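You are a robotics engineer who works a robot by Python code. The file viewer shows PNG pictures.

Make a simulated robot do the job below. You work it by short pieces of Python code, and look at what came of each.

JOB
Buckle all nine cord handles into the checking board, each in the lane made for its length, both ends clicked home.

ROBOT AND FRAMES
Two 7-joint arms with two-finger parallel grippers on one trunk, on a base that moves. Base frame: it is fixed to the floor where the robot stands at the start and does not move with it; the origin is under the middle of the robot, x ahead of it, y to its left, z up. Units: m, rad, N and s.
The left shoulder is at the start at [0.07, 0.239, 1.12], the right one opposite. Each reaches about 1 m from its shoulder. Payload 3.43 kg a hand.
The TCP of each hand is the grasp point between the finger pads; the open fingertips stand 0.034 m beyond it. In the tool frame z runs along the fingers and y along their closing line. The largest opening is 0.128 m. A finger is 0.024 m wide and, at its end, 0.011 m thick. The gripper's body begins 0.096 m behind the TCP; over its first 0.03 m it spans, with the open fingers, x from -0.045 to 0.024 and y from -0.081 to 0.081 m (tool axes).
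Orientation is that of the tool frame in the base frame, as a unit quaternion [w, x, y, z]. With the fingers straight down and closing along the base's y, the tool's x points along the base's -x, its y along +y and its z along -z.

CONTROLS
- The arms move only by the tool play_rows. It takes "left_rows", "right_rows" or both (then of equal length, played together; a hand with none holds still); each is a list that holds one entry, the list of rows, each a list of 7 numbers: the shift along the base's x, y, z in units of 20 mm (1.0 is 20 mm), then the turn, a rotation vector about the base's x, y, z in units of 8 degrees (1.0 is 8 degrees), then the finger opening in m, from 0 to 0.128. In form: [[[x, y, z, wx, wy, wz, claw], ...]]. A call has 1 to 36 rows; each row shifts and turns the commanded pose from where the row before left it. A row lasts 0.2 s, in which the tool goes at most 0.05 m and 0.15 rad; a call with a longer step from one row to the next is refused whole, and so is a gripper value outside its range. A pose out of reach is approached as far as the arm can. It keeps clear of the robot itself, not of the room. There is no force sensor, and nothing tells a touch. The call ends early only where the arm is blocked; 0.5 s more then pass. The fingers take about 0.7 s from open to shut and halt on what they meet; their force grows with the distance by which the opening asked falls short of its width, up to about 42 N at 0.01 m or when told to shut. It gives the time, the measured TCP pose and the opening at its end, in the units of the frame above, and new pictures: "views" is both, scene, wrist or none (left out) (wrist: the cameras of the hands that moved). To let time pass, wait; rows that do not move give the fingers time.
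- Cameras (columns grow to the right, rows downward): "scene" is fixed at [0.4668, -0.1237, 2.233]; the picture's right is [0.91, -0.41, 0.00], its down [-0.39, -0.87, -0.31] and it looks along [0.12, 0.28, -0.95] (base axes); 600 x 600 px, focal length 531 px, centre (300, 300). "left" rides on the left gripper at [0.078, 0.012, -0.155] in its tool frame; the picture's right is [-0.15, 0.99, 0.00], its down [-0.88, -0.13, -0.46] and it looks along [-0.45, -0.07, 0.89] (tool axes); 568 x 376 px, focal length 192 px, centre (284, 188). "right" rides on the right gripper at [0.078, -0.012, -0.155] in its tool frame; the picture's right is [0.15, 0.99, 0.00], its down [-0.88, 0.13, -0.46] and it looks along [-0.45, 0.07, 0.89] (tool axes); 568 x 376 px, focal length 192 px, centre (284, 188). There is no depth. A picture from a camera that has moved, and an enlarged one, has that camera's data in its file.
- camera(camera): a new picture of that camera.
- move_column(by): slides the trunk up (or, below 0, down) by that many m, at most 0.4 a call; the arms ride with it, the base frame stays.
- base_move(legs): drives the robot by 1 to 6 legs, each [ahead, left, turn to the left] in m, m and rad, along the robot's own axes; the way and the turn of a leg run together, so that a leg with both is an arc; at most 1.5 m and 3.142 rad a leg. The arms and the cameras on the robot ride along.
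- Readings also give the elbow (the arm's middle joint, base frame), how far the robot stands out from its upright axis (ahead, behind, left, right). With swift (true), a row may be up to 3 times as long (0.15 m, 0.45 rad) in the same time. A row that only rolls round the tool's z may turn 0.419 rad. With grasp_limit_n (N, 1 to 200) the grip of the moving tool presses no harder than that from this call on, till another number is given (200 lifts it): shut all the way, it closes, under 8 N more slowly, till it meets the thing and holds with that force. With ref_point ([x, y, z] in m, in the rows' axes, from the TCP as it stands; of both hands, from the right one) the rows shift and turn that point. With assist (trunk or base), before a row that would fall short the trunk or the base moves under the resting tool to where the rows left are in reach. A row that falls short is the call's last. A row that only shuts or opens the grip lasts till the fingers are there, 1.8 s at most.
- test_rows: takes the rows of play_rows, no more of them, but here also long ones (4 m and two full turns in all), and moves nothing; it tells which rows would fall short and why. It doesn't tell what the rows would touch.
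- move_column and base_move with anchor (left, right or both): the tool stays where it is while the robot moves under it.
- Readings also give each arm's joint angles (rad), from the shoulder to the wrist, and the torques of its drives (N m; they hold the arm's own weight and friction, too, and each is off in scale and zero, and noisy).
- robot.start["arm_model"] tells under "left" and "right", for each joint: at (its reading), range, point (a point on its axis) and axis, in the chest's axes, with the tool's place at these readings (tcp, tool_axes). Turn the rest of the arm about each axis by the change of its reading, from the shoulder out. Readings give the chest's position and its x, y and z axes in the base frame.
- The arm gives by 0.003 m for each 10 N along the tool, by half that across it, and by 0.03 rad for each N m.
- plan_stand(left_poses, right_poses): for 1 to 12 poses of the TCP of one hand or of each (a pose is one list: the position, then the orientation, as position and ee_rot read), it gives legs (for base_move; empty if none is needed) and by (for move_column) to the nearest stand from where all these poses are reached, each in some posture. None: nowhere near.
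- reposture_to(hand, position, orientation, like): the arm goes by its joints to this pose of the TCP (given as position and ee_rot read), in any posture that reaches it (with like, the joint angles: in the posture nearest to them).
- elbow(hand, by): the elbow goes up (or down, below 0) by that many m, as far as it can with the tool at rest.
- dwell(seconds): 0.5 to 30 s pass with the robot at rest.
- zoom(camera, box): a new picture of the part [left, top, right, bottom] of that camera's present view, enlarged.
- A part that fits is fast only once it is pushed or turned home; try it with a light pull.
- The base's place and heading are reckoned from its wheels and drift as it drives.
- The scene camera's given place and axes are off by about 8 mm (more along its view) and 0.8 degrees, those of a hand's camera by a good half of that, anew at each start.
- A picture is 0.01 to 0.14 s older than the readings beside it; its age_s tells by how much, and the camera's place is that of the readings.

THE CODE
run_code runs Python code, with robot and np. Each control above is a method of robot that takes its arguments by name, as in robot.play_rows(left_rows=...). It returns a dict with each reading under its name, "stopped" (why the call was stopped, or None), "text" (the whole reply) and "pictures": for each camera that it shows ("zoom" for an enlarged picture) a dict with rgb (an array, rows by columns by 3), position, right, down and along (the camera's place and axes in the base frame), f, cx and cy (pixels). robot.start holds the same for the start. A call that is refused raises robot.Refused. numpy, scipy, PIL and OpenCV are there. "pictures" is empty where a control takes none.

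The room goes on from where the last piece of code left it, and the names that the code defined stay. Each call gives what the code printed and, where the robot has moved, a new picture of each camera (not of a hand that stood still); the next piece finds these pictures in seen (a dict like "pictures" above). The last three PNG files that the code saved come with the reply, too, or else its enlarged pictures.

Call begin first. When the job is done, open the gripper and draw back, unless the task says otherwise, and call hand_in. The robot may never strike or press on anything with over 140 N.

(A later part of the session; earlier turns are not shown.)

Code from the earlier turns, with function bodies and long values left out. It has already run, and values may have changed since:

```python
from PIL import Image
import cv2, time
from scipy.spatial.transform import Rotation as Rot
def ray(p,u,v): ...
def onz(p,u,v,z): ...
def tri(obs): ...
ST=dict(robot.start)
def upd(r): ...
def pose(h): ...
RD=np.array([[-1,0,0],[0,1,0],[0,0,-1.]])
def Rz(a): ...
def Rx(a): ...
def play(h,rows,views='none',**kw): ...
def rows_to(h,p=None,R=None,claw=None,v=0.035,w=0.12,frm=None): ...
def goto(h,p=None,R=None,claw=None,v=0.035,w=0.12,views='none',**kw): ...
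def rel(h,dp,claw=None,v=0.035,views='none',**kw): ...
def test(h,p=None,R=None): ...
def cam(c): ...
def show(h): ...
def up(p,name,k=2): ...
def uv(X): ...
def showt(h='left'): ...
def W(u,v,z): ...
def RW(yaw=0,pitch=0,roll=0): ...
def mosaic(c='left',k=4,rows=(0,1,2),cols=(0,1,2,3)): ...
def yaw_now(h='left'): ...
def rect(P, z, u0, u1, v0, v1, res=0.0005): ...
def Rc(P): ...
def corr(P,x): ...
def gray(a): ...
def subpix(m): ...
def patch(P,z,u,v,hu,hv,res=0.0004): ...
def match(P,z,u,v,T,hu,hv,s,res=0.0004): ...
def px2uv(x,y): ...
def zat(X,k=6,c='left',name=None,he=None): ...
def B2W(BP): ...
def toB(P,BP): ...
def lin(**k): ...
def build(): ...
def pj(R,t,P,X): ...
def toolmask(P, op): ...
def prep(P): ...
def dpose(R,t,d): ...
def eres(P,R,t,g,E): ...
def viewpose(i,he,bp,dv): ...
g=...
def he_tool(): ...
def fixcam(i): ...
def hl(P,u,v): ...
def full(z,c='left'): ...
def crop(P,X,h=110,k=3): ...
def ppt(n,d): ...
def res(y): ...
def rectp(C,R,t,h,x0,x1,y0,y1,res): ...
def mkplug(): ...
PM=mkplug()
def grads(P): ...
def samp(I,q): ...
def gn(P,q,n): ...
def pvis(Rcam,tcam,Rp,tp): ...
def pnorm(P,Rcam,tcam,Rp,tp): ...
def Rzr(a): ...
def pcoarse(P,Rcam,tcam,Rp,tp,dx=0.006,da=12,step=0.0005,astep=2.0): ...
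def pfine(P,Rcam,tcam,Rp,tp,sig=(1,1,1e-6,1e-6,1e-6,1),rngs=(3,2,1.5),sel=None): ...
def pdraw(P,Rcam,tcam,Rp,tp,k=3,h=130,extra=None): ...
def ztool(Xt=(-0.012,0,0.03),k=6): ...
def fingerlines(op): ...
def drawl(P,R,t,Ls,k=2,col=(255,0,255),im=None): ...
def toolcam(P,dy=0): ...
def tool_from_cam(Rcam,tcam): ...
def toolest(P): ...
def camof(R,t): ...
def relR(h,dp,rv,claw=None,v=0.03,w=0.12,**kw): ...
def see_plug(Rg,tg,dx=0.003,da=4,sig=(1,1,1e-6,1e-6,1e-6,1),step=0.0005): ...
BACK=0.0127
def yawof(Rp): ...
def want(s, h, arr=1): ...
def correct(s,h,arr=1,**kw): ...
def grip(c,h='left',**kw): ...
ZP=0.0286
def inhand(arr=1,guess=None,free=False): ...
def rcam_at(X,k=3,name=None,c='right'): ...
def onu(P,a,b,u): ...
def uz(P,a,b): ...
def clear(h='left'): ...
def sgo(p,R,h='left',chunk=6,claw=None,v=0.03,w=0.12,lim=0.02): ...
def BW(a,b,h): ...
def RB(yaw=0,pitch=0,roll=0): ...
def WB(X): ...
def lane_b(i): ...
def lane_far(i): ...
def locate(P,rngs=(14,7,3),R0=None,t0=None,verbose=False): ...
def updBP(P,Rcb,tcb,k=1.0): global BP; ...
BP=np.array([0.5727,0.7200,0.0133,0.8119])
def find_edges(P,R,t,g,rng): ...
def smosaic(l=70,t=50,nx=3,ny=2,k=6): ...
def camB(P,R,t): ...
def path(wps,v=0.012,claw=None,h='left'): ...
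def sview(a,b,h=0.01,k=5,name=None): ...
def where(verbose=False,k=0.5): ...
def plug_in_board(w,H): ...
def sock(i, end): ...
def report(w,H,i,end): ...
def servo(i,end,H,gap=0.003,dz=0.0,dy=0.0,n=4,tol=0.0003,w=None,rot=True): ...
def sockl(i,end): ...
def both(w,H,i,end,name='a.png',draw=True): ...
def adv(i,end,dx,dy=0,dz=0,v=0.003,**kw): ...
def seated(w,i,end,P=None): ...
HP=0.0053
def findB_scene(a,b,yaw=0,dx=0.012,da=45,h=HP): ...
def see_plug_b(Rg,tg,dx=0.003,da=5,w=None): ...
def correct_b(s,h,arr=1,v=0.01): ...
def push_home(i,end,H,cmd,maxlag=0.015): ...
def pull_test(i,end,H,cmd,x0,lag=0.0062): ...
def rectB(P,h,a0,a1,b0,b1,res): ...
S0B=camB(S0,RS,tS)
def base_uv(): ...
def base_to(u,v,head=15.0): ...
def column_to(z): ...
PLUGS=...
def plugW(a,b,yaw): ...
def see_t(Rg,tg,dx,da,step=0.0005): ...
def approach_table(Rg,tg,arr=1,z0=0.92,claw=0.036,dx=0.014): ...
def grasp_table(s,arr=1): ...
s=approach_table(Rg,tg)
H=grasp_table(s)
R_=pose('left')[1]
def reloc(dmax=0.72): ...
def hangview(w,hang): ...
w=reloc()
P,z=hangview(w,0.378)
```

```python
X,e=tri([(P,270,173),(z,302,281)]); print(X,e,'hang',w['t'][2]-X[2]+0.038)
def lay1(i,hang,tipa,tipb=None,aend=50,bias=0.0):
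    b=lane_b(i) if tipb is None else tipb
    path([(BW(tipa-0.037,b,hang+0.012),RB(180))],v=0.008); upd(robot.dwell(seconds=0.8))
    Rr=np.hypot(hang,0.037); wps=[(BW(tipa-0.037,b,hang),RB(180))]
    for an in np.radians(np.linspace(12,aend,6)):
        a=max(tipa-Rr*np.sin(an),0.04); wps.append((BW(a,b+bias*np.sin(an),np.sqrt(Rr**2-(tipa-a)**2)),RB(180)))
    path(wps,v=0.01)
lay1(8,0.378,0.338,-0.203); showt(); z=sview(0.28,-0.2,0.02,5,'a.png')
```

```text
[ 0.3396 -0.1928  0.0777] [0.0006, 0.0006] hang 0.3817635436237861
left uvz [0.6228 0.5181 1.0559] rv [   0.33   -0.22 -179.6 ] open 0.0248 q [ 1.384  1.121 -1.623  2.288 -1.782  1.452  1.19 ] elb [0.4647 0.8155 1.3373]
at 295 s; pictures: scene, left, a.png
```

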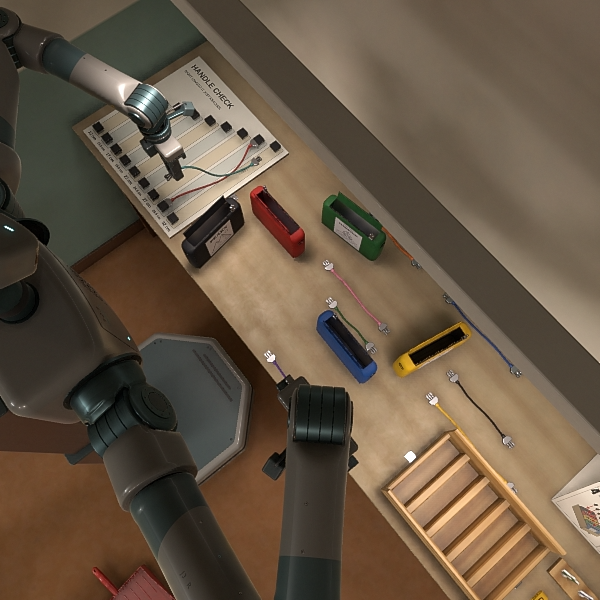

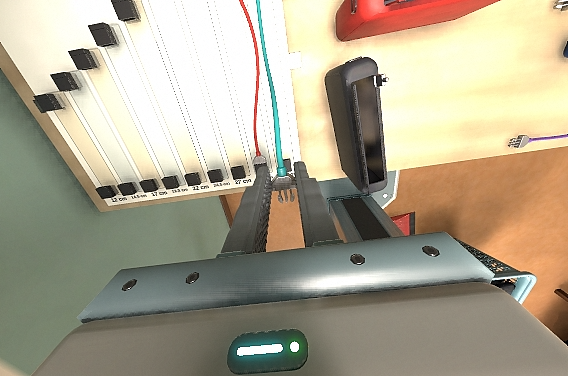

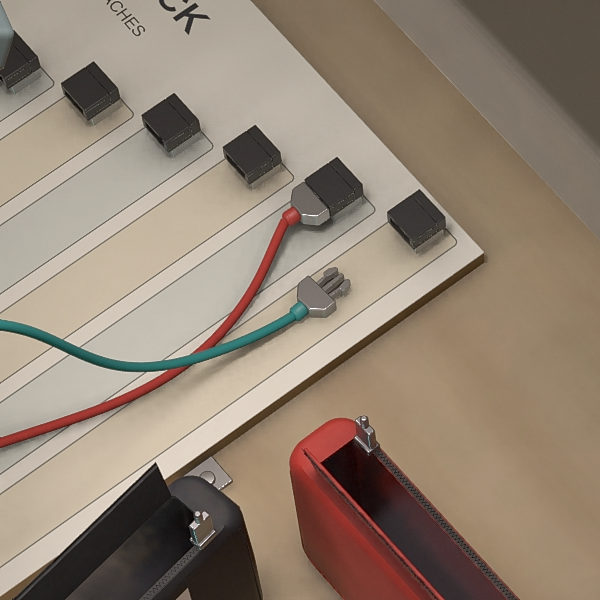

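```python
print('flap ends',onz(S0B,170+320/6,150+270/6,0.147),onz(S0B,170+77/6,150+503/6,0.147))
# width of the gripper from the hand camera: rail plate corners
Q=toolcam(dict(f=192,cx=284,cy=188))
for px in[(79,321),(492,281),(120,270),(447,234)]:
    o,d=ray(Q,*px); print(px,o+d*(0.024-o[0])/d[0])
for px in[(0,372),(30,350),(565,345),(530,305)]:
    o,d=ray(Q,*px); print(px,o+d*(0.024-o[0])/d[0])
```

```text
flap ends [ 0.119  -0.2992  0.147 ] [-0.0321 -0.3231  0.147 ]
(79, 321) [ 0.024  -0.0607 -0.1172]
(492, 281) [ 0.024   0.0607 -0.1178]
(120, 270) [ 0.024  -0.0626 -0.0979]
(447, 234) [ 0.024   0.0628 -0.0991]
(0, 372) [ 0.024  -0.0712 -0.1288]
(30, 350) [ 0.024  -0.0685 -0.1242]
(565, 345) [ 0.024   0.0612 -0.1325]
(530, 305) [ 0.024   0.0631 -0.1246]
at 295 s; pictures: none, as the robot has not moved
```

```python
def insert(i,end,H,arr=1):
    w=servo(i,end,H,gap=0.007,n=1,dz=0.0005)
    w=servo(i,end,H,gap=0.0025,w=w,n=6)
    d,tip,rv=report(w,H,i,end)
    if abs(tip[2])>0.0005 or abs(tip[1])>0.001: print('not aligned'); both(w,H,i,end); return False
    x0=d[0]; adv(i,end,0.0058); w=where(); d,tip,rv=report(w,H,i,end)
    if tip[0]<0.0014: print('tips did not enter'); both(w,H,i,end); adv(i,end,-0.006); return False
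    cmd=x0+0.0058
    adv(i,end,0.004,dy=-0.7*tip[1],dz=-0.5*tip[2]); cmd+=0.004
    cmd,x0,ok=push_home(i,end,H,cmd)
    if not ok: print('not home'); both(where(),H,i,end); adv(i,end,x0-cmd); return False
    ok,w=pull_test(i,end,H,cmd,x0); both(where(),H,i,end); return ok
def HNof(H,arr=1,z=0.0288):
    sg=1 if arr==1 else -1
    return dict(R=RD.copy() if arr==1 else RD@Rz(180),t=np.array([H['t'][0]-(0.078-H['t'][0])/0.183*(z-ZP),0.0,z]))
def lay2(i,bias=-0.015):
    b=lane_b(i); path([(BW(0.04,b+bias,0.18),RB(180)),(BW(0.04,b+bias,0.10),RB(180)),(BW(0.04,b,0.075),RB(180)),(BW(0.04,b,0.056),RB(180))],v=0.012)
lay2(8); showt(); H2=inhand(); print(H['t'],H2['t'])
z=sview(0.18,-0.2,0.01,3.5,'b.png')
HN=HNof(H); ok=insert(8,0,HN); print(ok)
```

```text
left uvz [0.6164 0.5214 0.868 ] rv [   0.33   -0.22 -179.6 ] open 0.0248 q [ 1.087  1.012 -1.794  2.046 -2.133  1.148  1.194] elb [0.4729 0.7909 1.2575]
inhand [-12.89   0.03  28.6 ] yaw 0.53 sc 7.0 155 0.43 | free z 25.26 0.3 | free pitch -3.24 0.36
[-0.0129 -0.      0.0286] [-0.0129  0.      0.0286]
face [-27.26  -0.05   9.13] tip [-10.26  -0.06   9.08] rot [ 0.26  0.17 -0.01] n 324 0.09
face [-24.4    1.11   1.54] tip [-7.4   1.11  1.5 ] rot [ 0.27  0.14 -0.01] n 314 0.09
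face [-24.4    1.11   1.54] tip [-7.4   1.11  1.5 ] rot [ 0.27  0.14 -0.01] n 314 0.09
face [-19.74  -0.43  -0.68] tip [-2.74 -0.43 -0.74] rot [ 0.28  0.19 -0.01] n 290 0.09
face [-19.27  -0.48  -0.43] tip [-2.27 -0.49 -0.48] rot [ 0.26  0.17 -0.01] n 291 0.09
face [-19.23  -0.25   0.16] tip [-2.23 -0.25  0.11] rot [0.26 0.16 0.  ] n 291 0.09
face [-19.23  -0.25   0.16] tip [-2.23 -0.25  0.11] rot [0.26 0.16 0.  ] n 291 0.09
face [-14.29   0.43   0.78] tip [2.71 0.42 0.72] rot [ 0.2   0.18 -0.04] n 295 0.09
cmd -1.4 [1.86, 0.23] face [-7.4   0.25  0.78] tip [9.6  0.24 0.67] rot [-0.08  0.37 -0.05] n 294 0.09
cmd 2.6 [3.27, 0.58] face [-6.12  0.27  0.89] tip [10.88  0.23  0.65] rot [-0.08  0.82 -0.12] n 300 0.11
cmd 5.6 [4.07, 1.05] face [-5.53  0.35  1.1 ] tip [11.47  0.34  0.76] rot [-0.04  1.15 -0.02] n 302 0.13
cmd 8.6 [3.86, 1.11] face [-1.4   0.26  0.9 ] tip [15.6   0.25  0.54] rot [-0.    1.2  -0.04] n 285 0.12
cmd 11.6 [5.09, 1.39] face [-1.23  0.3   0.98] tip [15.76  0.28  0.52] rot [ 0.01  1.55 -0.06] n 287 0.14
pull [-2.35, -1.17] face [-1.18  0.34  0.44] tip [15.82  0.32  0.71] rot [-0.17 -0.92 -0.09] n 284 0.11
HOLDS
True
at 309 s; pictures: scene, left, b.png, a.png
```

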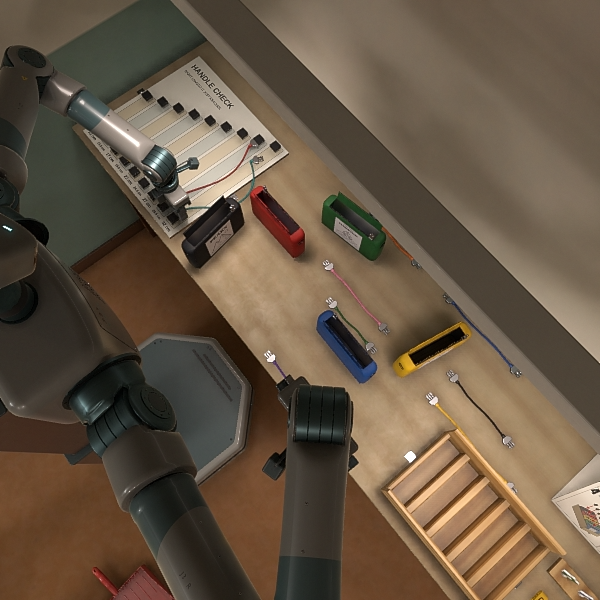

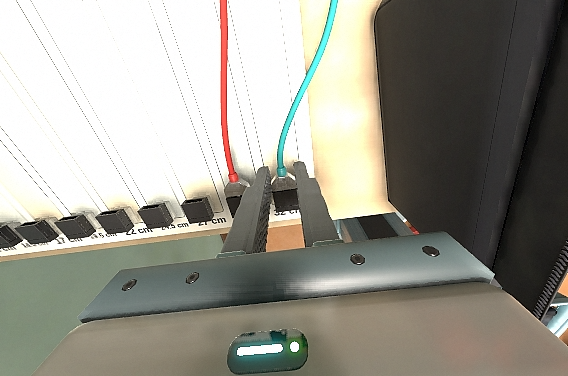

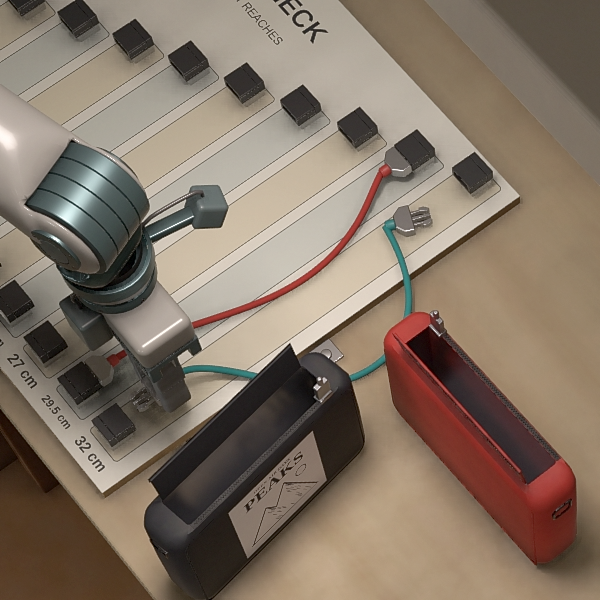

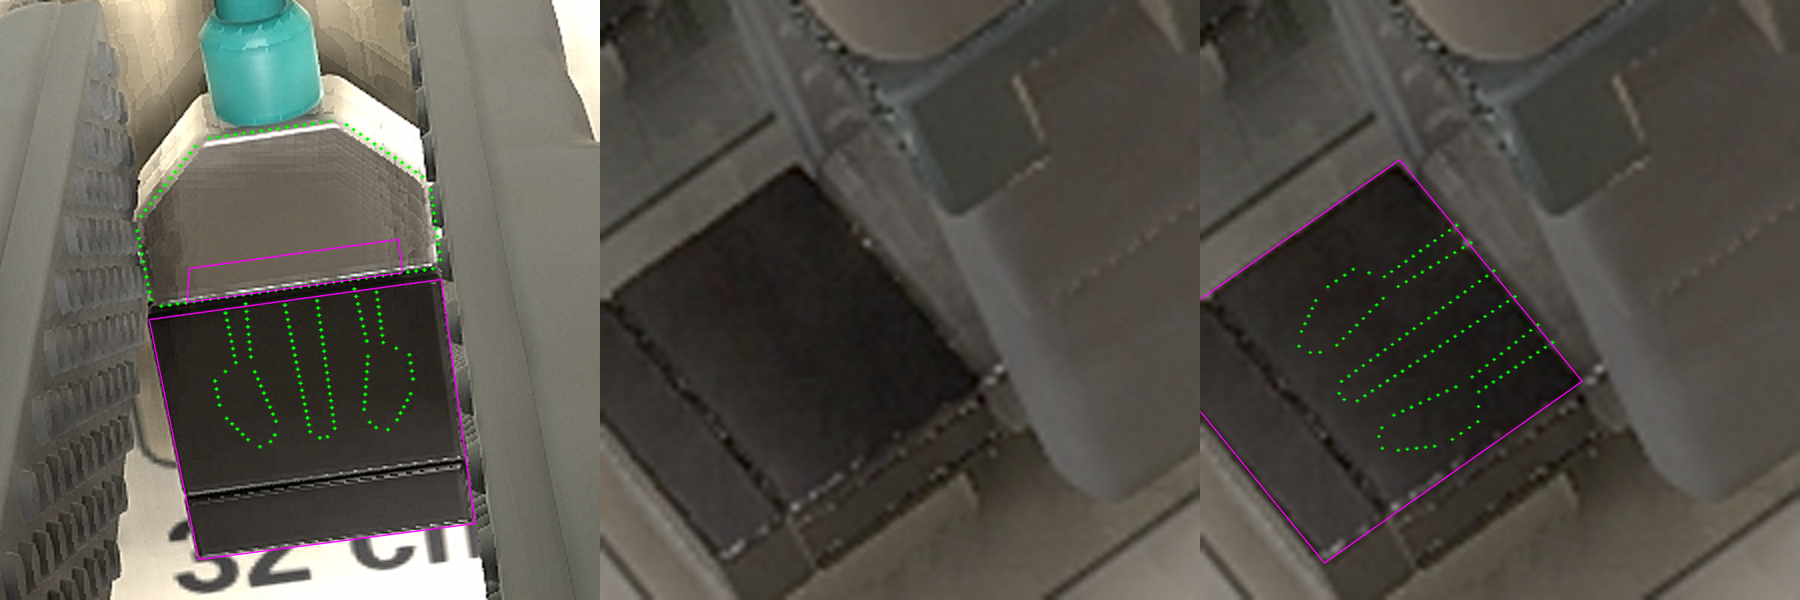

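```python
def release(c=0.036,dz=0.07): grip(c); rel('left',[0,0,dz],v=0.015)
release()
z=sview(0.3,-0.2,0.005,6,'b.png')
Rp,tp,im=findB_scene(0.305,-0.203,-15,dx=0.014); yb=np.degrees(yawof(Rp)); tw=tp-BACK*Rp[:,0]
ok=sgo(BW(0.12,-0.14,0.20),RB(135)) and sgo(BW(0.24,-0.17,0.20),RB(45)) and sgo(BW(tw[0],tw[1],0.16),RB(yb)) and sgo(BW(tw[0],tw[1],0.085),RB(yb)); showt()
s=see_plug_b(Rp,tp)
def footprint(s,op=0.036):
    Ls=[[s['tp']+s['Rp']@np.array([x,sg*y,-0.003]) for x,y in((-0.0007,op/2),(-0.0247,op/2),(-0.0247,op/2+0.011),(-0.0007,op/2+0.011),(-0.0007,op/2))] for sg in(1,-1)]
    return pdraw(s['P'],s['Rcam'],s['tcam'],s['Rp'],s['tp'],2,185,extra=Ls)
Image.fromarray(footprint(s)).save('a.png')
```

```text
scene plug [ 0.3038 -0.1965  0.0053] -24.0 8.2
left uvz [0.8675 0.5317 0.8967] rv [ -0.11   0.02 -23.72] open 0.0357 q [ 1.288  0.654 -1.77   1.215 -1.658  1.143 -2.951] elb [0.5936 0.681  1.2753]
plug [ 0.3043 -0.1962  0.0053] -23.5 sc 7.8 157 0.31 in tool [-13.4   0.6  79.7]
at 324 s; pictures: scene, left, b.png, a.png
```

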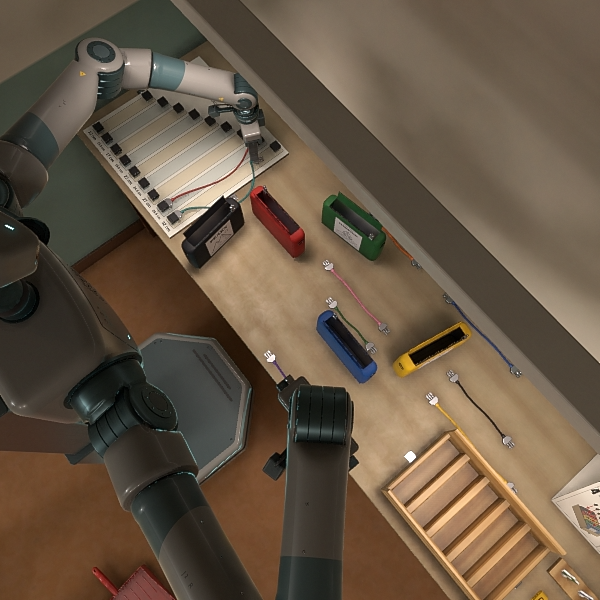

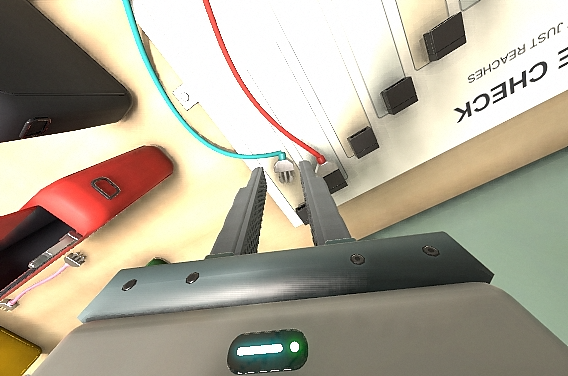

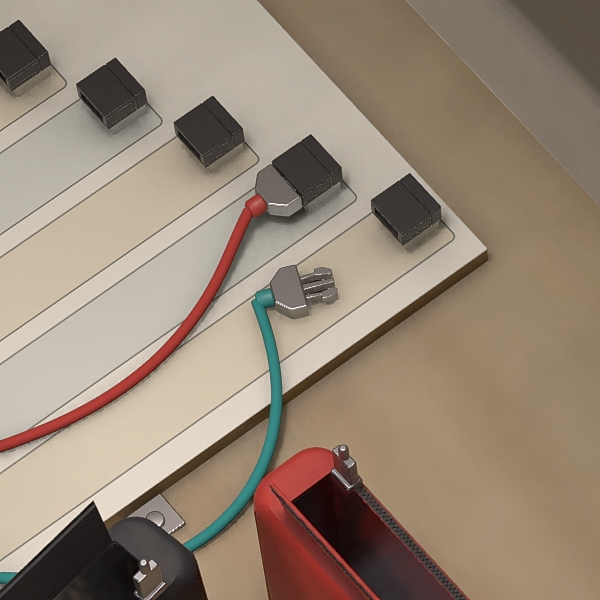

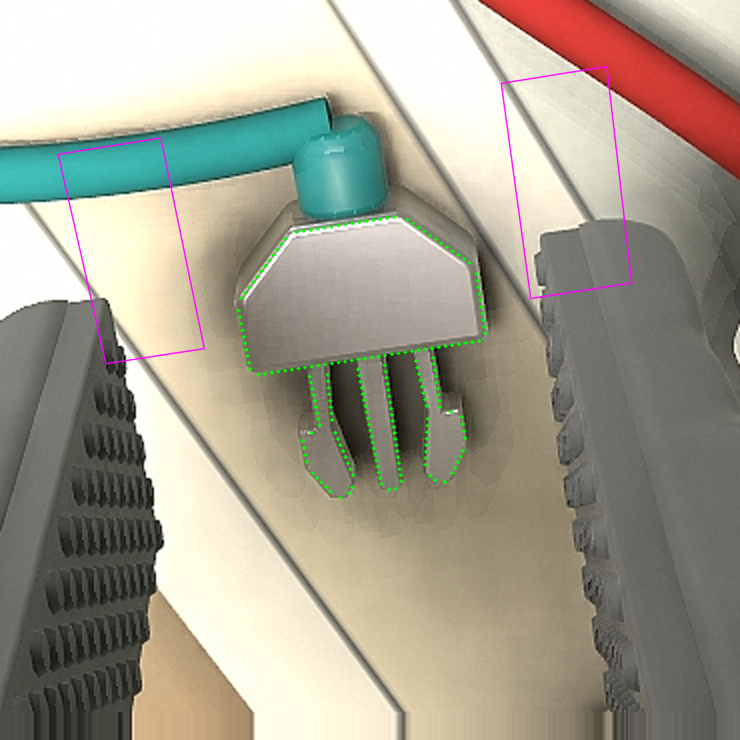

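```python
def grasp_board(s,back=0.0127,arr=1,lift=0.0145):
    global BACK
    B0=BACK; BACK=back; sg=1 if arr==1 else -1
    try:
        for h in(0.03,0.014,0.003):
            if s['pt'][2]-0.0287<h+0.004: continue
            correct_b(s,h,arr); s=see_plug_b(s['Rp'],s['tp'],0.002,3)
            if s['sc']<4.5: print('lost plug'); return None
        correct_b(s,-0.0012,arr,v=0.003); s=see_plug_b(s['Rp'],s['tp'],0.002,3)
        if not(abs(sg*s['pt'][0]+back)<0.0012 and abs(s['pt'][1])<0.002 and s['pt'][2]<0.031): print('not closing'); Image.fromarray(s['im']).save('a.png'); return None
        grip(0.0); w=where(); z=w['t'][2]-HP; print('opening',ST['left_opening'],'plug z in tool',round(z*1000,2))
        H1=inhand(arr); rel('left',[0,0,lift],v=0.005); H2=inhand(arr); H2['z']=z; H2['t']=0.5*(H1['t']+H2['t'])
        Image.fromarray(np.hstack([s['im'],H1['im'],H2['im']])).save('a.png'); return H2
    finally: BACK=B0
H=grasp_board(s,back=0.004,lift=0.003)
if H is not None:
    def place_b(a,b,yaw,back,h=0.0372,arr=1):
        tw=np.array([a,b,h])-back*Rz(yaw)[:,0]; path([(BW(*tw),RB(yaw+(0 if arr==1 else 180)))],v=0.006)
    place_b(0.331,-0.203,8,0.004); rel('left',[0,0,-0.003],v=0.003); grip(0.036); rel('left',[0,0,0.045],v=0.012)
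    s=see_plug_b(Rz(8),np.array([0.331,-0.203,HP]),0.006,10); Image.fromarray(footprint(s)).save('b.png')
```

```text
plug [ 0.3038 -0.1958  0.0053] -24.9 sc 8.1 155 0.37 in tool [-2.4  0.  59.2]
plug [ 0.3042 -0.1962  0.0053] -22.8 sc 8.0 132 0.37 in tool [-3.7  0.2 45.7]
plug [ 0.3044 -0.196   0.0053] -24.6 sc 8.1 147 0.37 in tool [-4.3  0.2 32.3]
plug [ 0.3043 -0.1963  0.0053] -23.3 sc 8.2 150 0.54 in tool [-4.3  0.4 31. ]
not closing
at 327 s; pictures: scene, left, a.png
```

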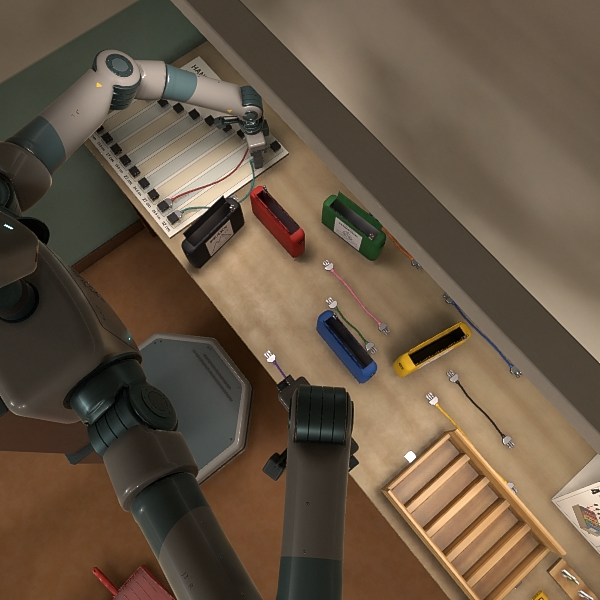

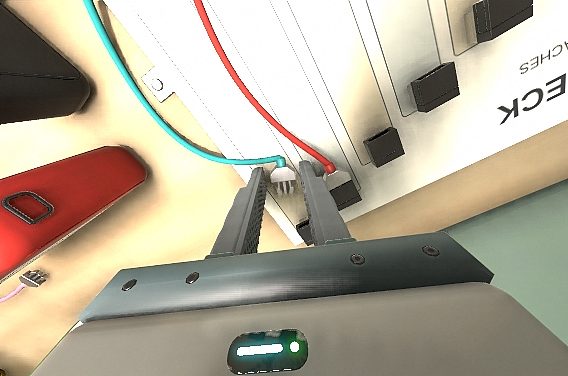

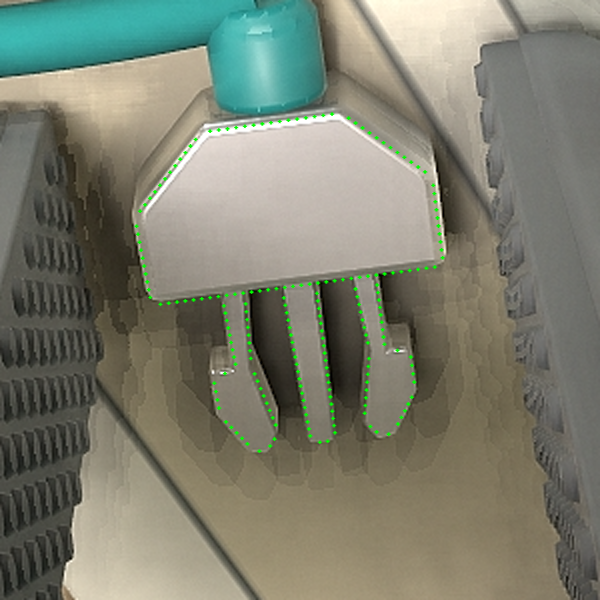

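```python
showt(); print(ST['left_joint torques'],WB(pose('left')[0]))
w=where(True,k=0); print(w['t'],np.degrees(Rot.from_matrix(w['R']@RD.T).as_rotvec()))
def edgeview(w,name='a.png'):
    M=w['M']; im=M['rgb'].copy(); E=find_edges(M,w['Rc'],w['tc'],g,2.5); e=eres(M,w['Rc'],w['tc'],g,E)
    for r_,ee in zip(E,e): cv2.circle(im,(int(r_[1]),int(r_[2])),4,(0,200,0) if abs(ee)<0.5 else (255,0,255),-1)
    Image.fromarray(im[:1000,500:]).resize((1181,667),Image.LANCZOS).save(name)
edgeview(w)
```

```text
left uvz [0.8759 0.5284 0.8478] rv [  0.    0.  -22.8] open 0.0357 q [ 1.26   0.569 -1.876  1.065 -1.585  1.031 -2.997] elb [0.6089 0.6505 1.2573]
[26.99, 2.01, 6.32, 0.74, 0.15, -0.18, -0.13] [ 0.2998 -0.1944  0.0359]
locate n 135 med 0.2 out 0.05 d [-0.6  0.8 -0.3] [-0.01  0.18 -0.11]
[ 0.3002 -0.195   0.0363] [  0.1237  -0.0513 -22.9513]
at 327 s; pictures: a.png
```

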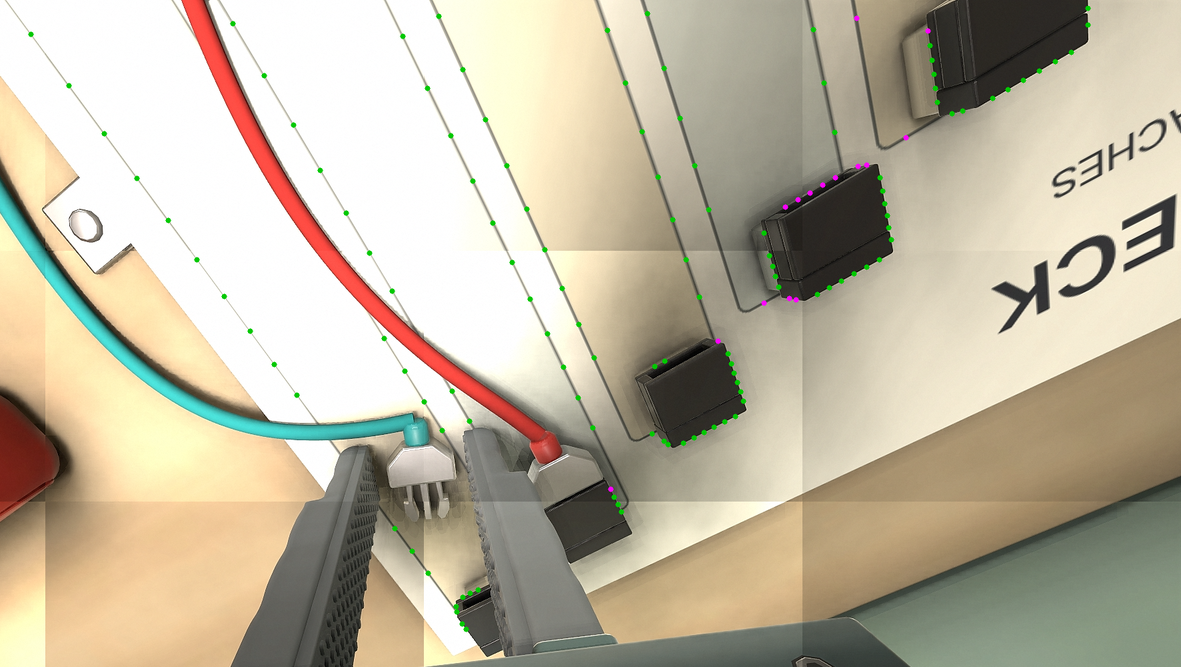

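```python
grip(0.0); print(ST['left_opening']); rel('left',[0,0,0.003],v=0.003)
def place_b(a,b,yaw,back,h=0.0392,arr=1):
    tw=np.array([a,b,h])-back*Rz(yaw)[:,0]; path([(BW(*tw),RB(yaw+(0 if arr==1 else 180)))],v=0.006)
place_b(0.330,-0.203,8,0.004); rel('left',[0,0,-0.003],v=0.003); grip(0.036); rel('left',[0,0,0.045],v=0.012); showt()
s=see_plug_b(Rz(8),np.array([0.330,-0.203,HP]),0.006,10); Image.fromarray(footprint(s)).save('b.png')
```

```text
0.0249
left uvz [0.9021 0.5198 0.8941] rv [-0.07  0.36  8.18] open 0.0356 q [ 1.346  0.548 -1.888  1.044 -1.517  1.098 -2.485] elb [0.6211 0.6417 1.2855]
plug [ 0.3299 -0.2032  0.0053] 8.0 sc 8.8 140 0.52 in tool [-4.4 -0.4 77.1]
at 333 s; pictures: scene, left, b.png
```

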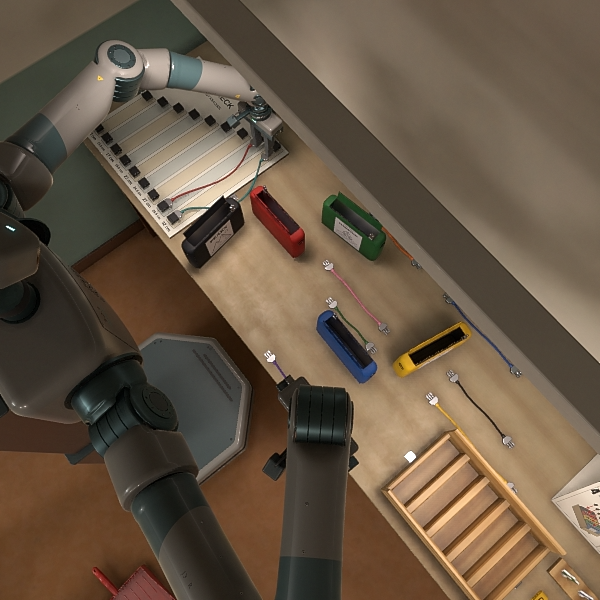

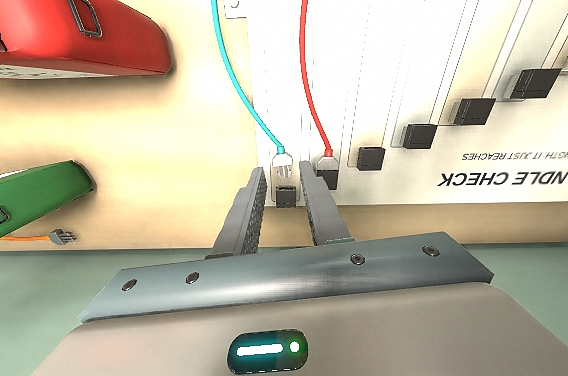

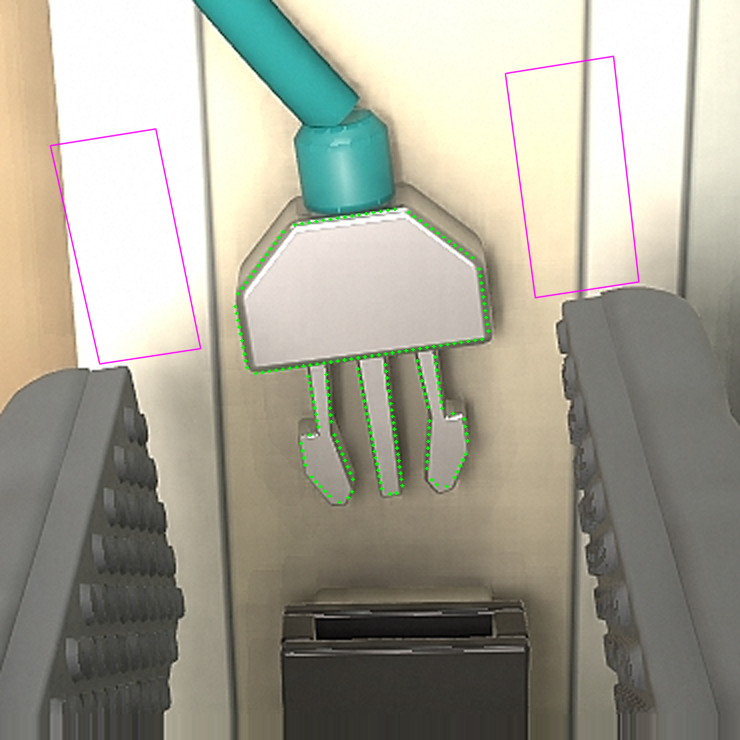

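```python
PM['X'][:,:2]*=1.015
s=see_plug_b(s['Rp'],s['tp'],0.002,3,w=s['w'])
H=grasp_board(s)
if H is not None:
    os_=__import__('shutil').copy('a.png','b.png')
    HN=HNof(H,z=H['z']); ok=insert(8,1,HN); print(ok)
```

```text
plug [ 0.3297 -0.203   0.0053] 6.8 sc 8.3 187 0.51 in tool [-4.2 -0.2 77.1]
plug [ 0.3298 -0.203   0.0053] 6.3 sc 9.0 164 0.57 in tool [-12.6   0.9  58.1]
plug [ 0.33   -0.203   0.0053] 6.8 sc 7.3 142 0.5 in tool [-12.7  -0.7  43.8]
plug [ 0.3301 -0.2028  0.0053] 6.1 sc 7.4 128 0.43 in tool [-13.1   0.5  30.8]
plug [ 0.3302 -0.2028  0.0053] 5.9 sc 7.5 144 0.44 in tool [-13.1  -0.1  29.2]
opening 0.0249 plug z in tool 29.42
inhand [-12.04   0.13  28.6 ] yaw 0.22 sc 7.5 147 0.4 | free z 26.74 0.35 | free pitch -1.16 0.35
inhand [-12.06   0.34  28.6 ] yaw -0.57 sc 7.2 140 0.36 | free z 26.45 0.33 | free pitch -1.26 0.32
face [-27.5   -1.99  -1.49] tip [-10.61  -0.12  -1.46] rot [ 0.18 -0.1   6.32] n 181 0.13
face [-24.09  -0.46   1.2 ] tip [-7.09 -0.48  1.19] rot [ 0.18  0.03 -0.08] n 171 0.15
face [-24.09  -0.46   1.2 ] tip [-7.09 -0.48  1.19] rot [ 0.18  0.03 -0.08] n 171 0.15
face [-19.47   0.14   0.1 ] tip [-2.47  0.11  0.07] rot [ 0.18  0.12 -0.11] n 165 0.16
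face [-19.47   0.14   0.1 ] tip [-2.47  0.11  0.07] rot [ 0.18  0.12 -0.11] n 165 0.16
face [-14.41   0.22   0.25] tip [2.59 0.18 0.21] rot [ 0.19  0.11 -0.12] n 166 0.18
cmd -1.7 [-0.77, -2.54] face [-6.48  0.02  0.28] tip [10.52 -0.03  0.07] rot [ 0.28  0.69 -0.18] n 157 0.18
cmd 2.3 [-0.95, -2.88] face [-1.97 -0.02  0.25] tip [15.03 -0.07  0.04] rot [ 0.31  0.72 -0.19] n 141 0.17
cmd 5.3 [-1.15, -3.44] face [-1.2   0.    0.26] tip [15.8  -0.07 -0.03] rot [ 0.31  1.   -0.26] n 130 0.15
cmd 8.3 [-1.38, -4.74] face [-1.12  0.02  0.25] tip [15.87 -0.06 -0.13] rot [ 0.34  1.3  -0.27] n 129 0.16
pull [1.31, 2.1] face [-1.17  0.01 -0.14] tip [15.82 -0.05  0.03] rot [ 0.24 -0.59 -0.21] n 144 0.18
HOLDS
True
at 347 s; pictures: scene, left, b.png, a.png
```

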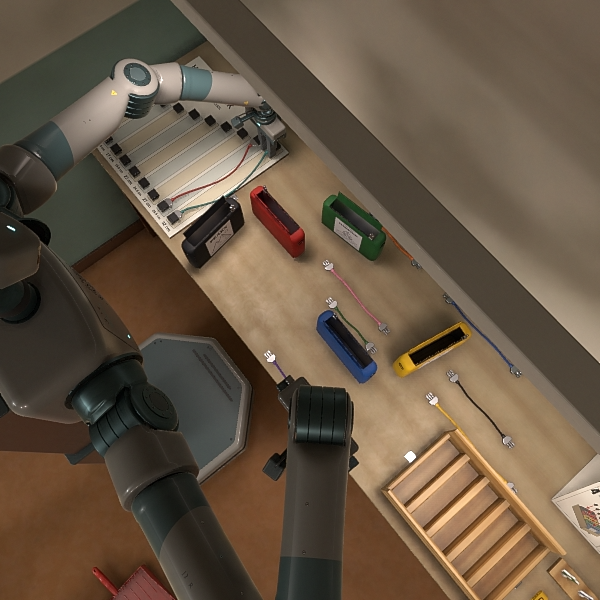

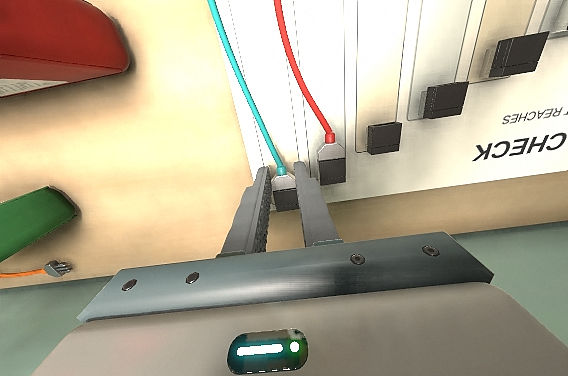

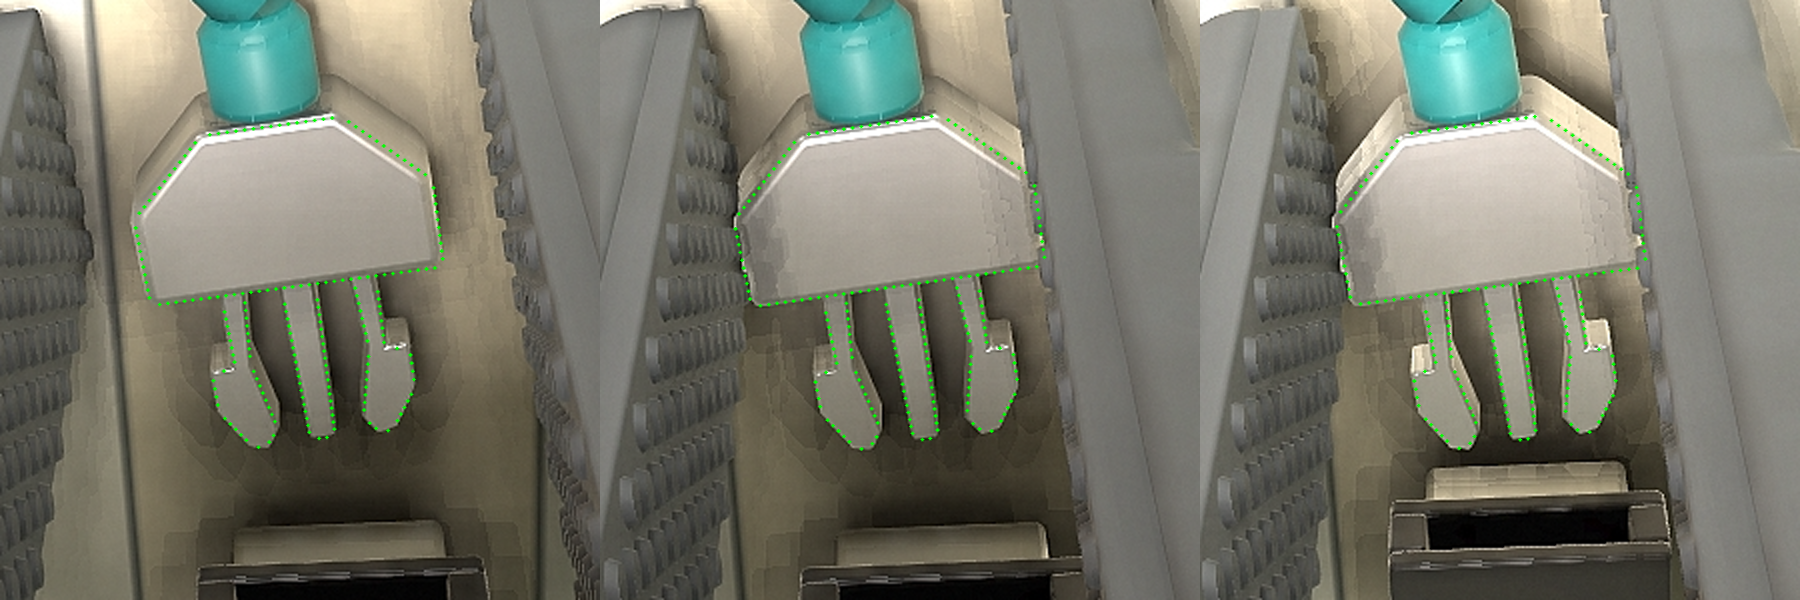

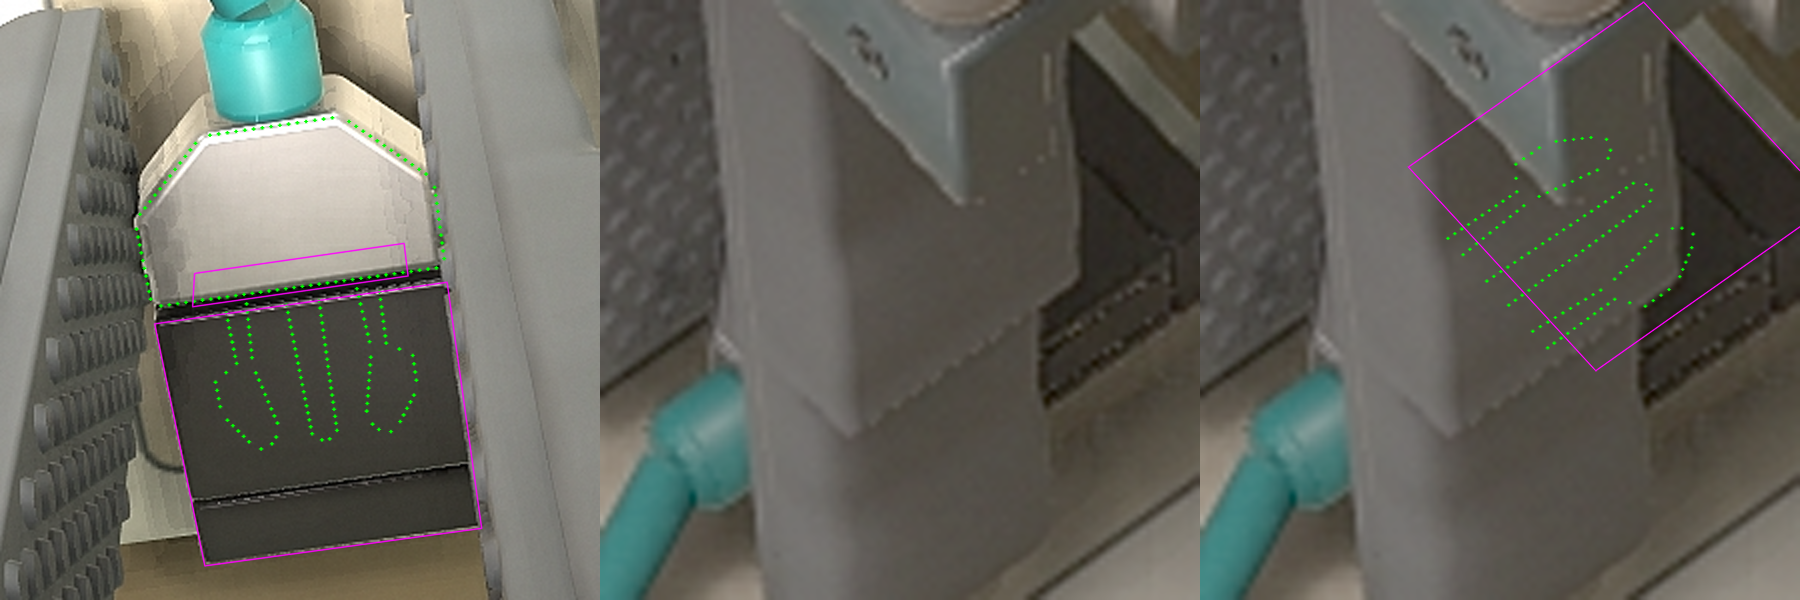

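```python
release(); ok=sgo(BW(0.2,-0.13,0.25),RB(45))
cz=ST['chest position'][2]; bu,bv=base_uv()[0]
print(test('right',W(bu+0.24,bv-0.50,cz-0.06),RW(15)))
r=goto('right',W(bu+0.24,bv-0.50,cz-0.06),RW(15)); showt('right')
Rg,tg=plugW(*PLUGS['purple']); tw=tg-BACK*Rg[:,0]
ok=sgo(W(0.62,0.3,1.08),RW(90)) and sgo(tw+[0,0,0.25],Rg@RD); showt()
s=approach_table(Rg,tg); H=grasp_table(s); showt()
```

```text
every row is in reach
right uvz [ 0.4181 -0.2949  1.3213] rv [ 0.36  0.07 14.91] open 0.1277 q [ 1.115  1.998 -0.639  2.377 -1.061  1.772 -2.885] elb [ 0.1164 -0.4331  1.4776]
left uvz [0.5392 0.0091 1.0527] rv [ 0.    0.   90.27] open 0.0355 q [ 1.503 -0.215 -1.758  1.824 -1.679  1.421  0.487] elb [0.6594 0.322  1.3448]
plug [0.5342 0.0205 0.8052] 90.7 sc 6.6 in tool [ -9.1  -0.4 114.4] z 0.9196
plug [0.5344 0.0214 0.8052] 90.4 sc 7.6 in tool [-13.4   0.8  69.2] z 0.8743
plug [0.5351 0.0213 0.8052] 91.8 sc 7.4 in tool [-13.2  -0.2  42.5] z 0.8477
plug [0.5347 0.0221 0.8052] 91.8 sc 7.3 in tool [-13.3  -0.2  32.5] z 0.8377
plug [0.5345 0.0213 0.8052] 91.3 sc 6.4 in tool [-11.5   0.7  27.6] z 0.8328
torque change -1.73
not closing
left uvz [0.5355 0.0097 0.8334] rv [ 0.02  0.13 91.67] open 0.0355 q [ 1.154 -0.248 -2.051  1.518 -1.986  1.208  0.403] elb [0.6189 0.311  1.205 ]
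at 368 s; pictures: scene, right, left, 1639_zoom.png, 1641_zoom.png, 1643_zoom.png
```

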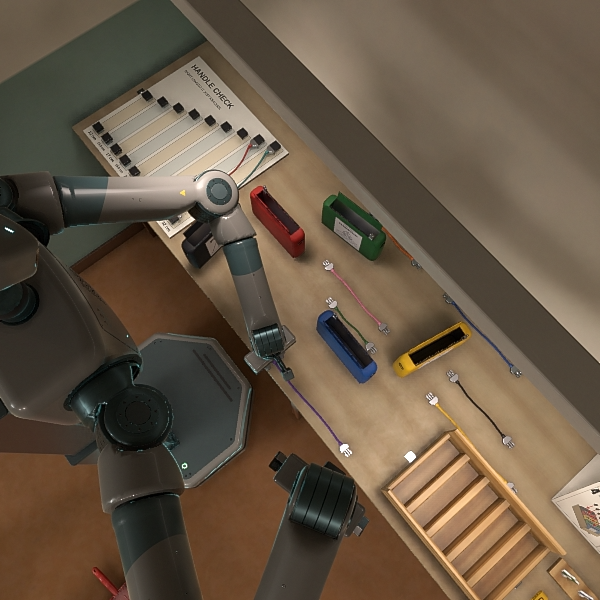

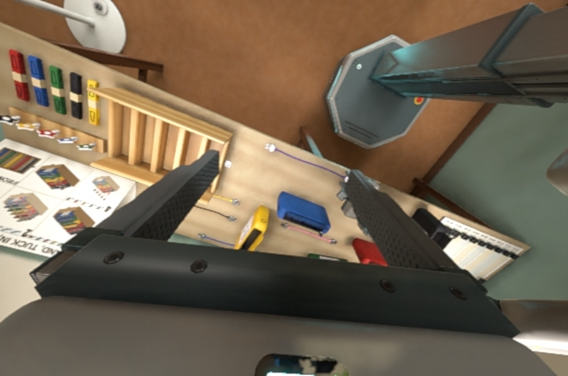

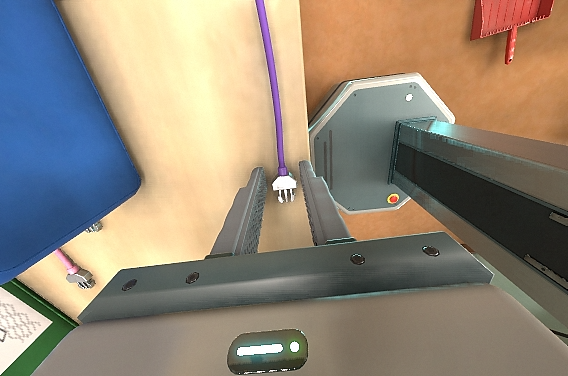

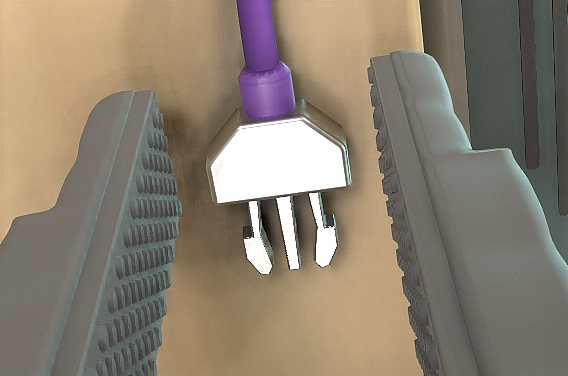

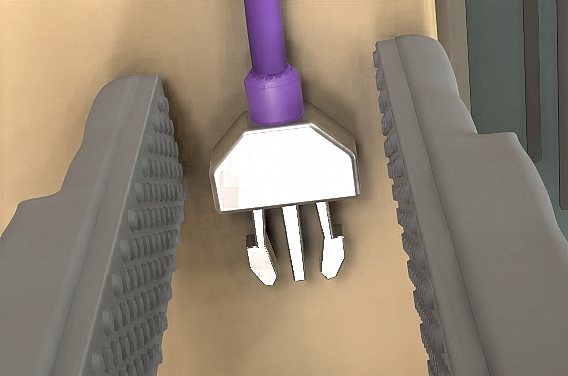

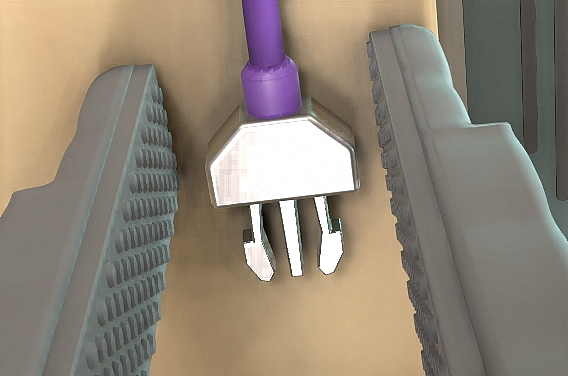

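```python
def grasp_table(s,arr=1):
    for h in(0.04,0.014,0.003):
        if s['pt'][2]-0.0287<h+0.004: continue
        correct(s,h,arr,v=0.012); s=see_t(s['Rp'],s['tp'],0.003,3)
        if s['sc']<4.5: print('lost plug'); return None
    tq=ST['left_joint torques'][0]
    correct(s,-0.0016,arr,v=0.003); print('torque change',round(ST['left_joint torques'][0]-tq,2),'z',ST['left_position'][2])
    if ST['left_position'][2]>0.8348:
        rel('left',[0,0,-0.001]); print('torque change',round(ST['left_joint torques'][0]-tq,2),'z',ST['left_position'][2])
    H0=inhand(arr); sg=1 if arr==1 else -1
    if not(abs(sg*H0['t'][0]+BACK)<0.0014 and abs(H0['t'][1])<0.002 and ST['left_position'][2]<0.8353): print('not closing'); Image.fromarray(H0['im']).save('a.png'); return None
    return close_lift(arr)
def close_lift(arr=1):
    grip(0.0); print('opening',ST['left_opening']); H1=inhand(arr); rel('left',[0,0,0.02],v=0.008); H2=inhand(arr); H2['t']=0.5*(H1['t']+H2['t'])
    Image.fromarray(np.hstack([H1['im'],H2['im']])).save('a.png'); return H2
H=close_lift(); BACK=0.013
R_=pose('left')[1]
path([(W(0.55,-0.01,0.94),R_),(W(0.56,-0.05,1.05),R_),(W(0.56,-0.05,1.15),R_),(W(0.56,0.05,1.22),R_)],v=0.018); showt(); print(clear())
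```

```text
opening 0.0249
inhand [-12.71  -0.07  28.6 ] yaw -3.35 sc 7.4 111 0.45 | free z 29.88 0.46 | free pitch 0.61 0.4
inhand [-12.54  -0.36  28.6 ] yaw -2.1 sc 7.0 135 0.43 | free z 28.59 0.49 | free pitch -0.19 0.43
left uvz [0.5605 0.0509 1.2206] rv [ 0.14  0.11 91.67] open 0.0249 q [ 1.686 -0.094 -1.463  1.906 -1.431  1.625  0.471] elb [0.6662 0.3725 1.4352]
(0.12370739030960531, 0.577534174824547)
at 376 s; pictures: scene, left, a.png
```

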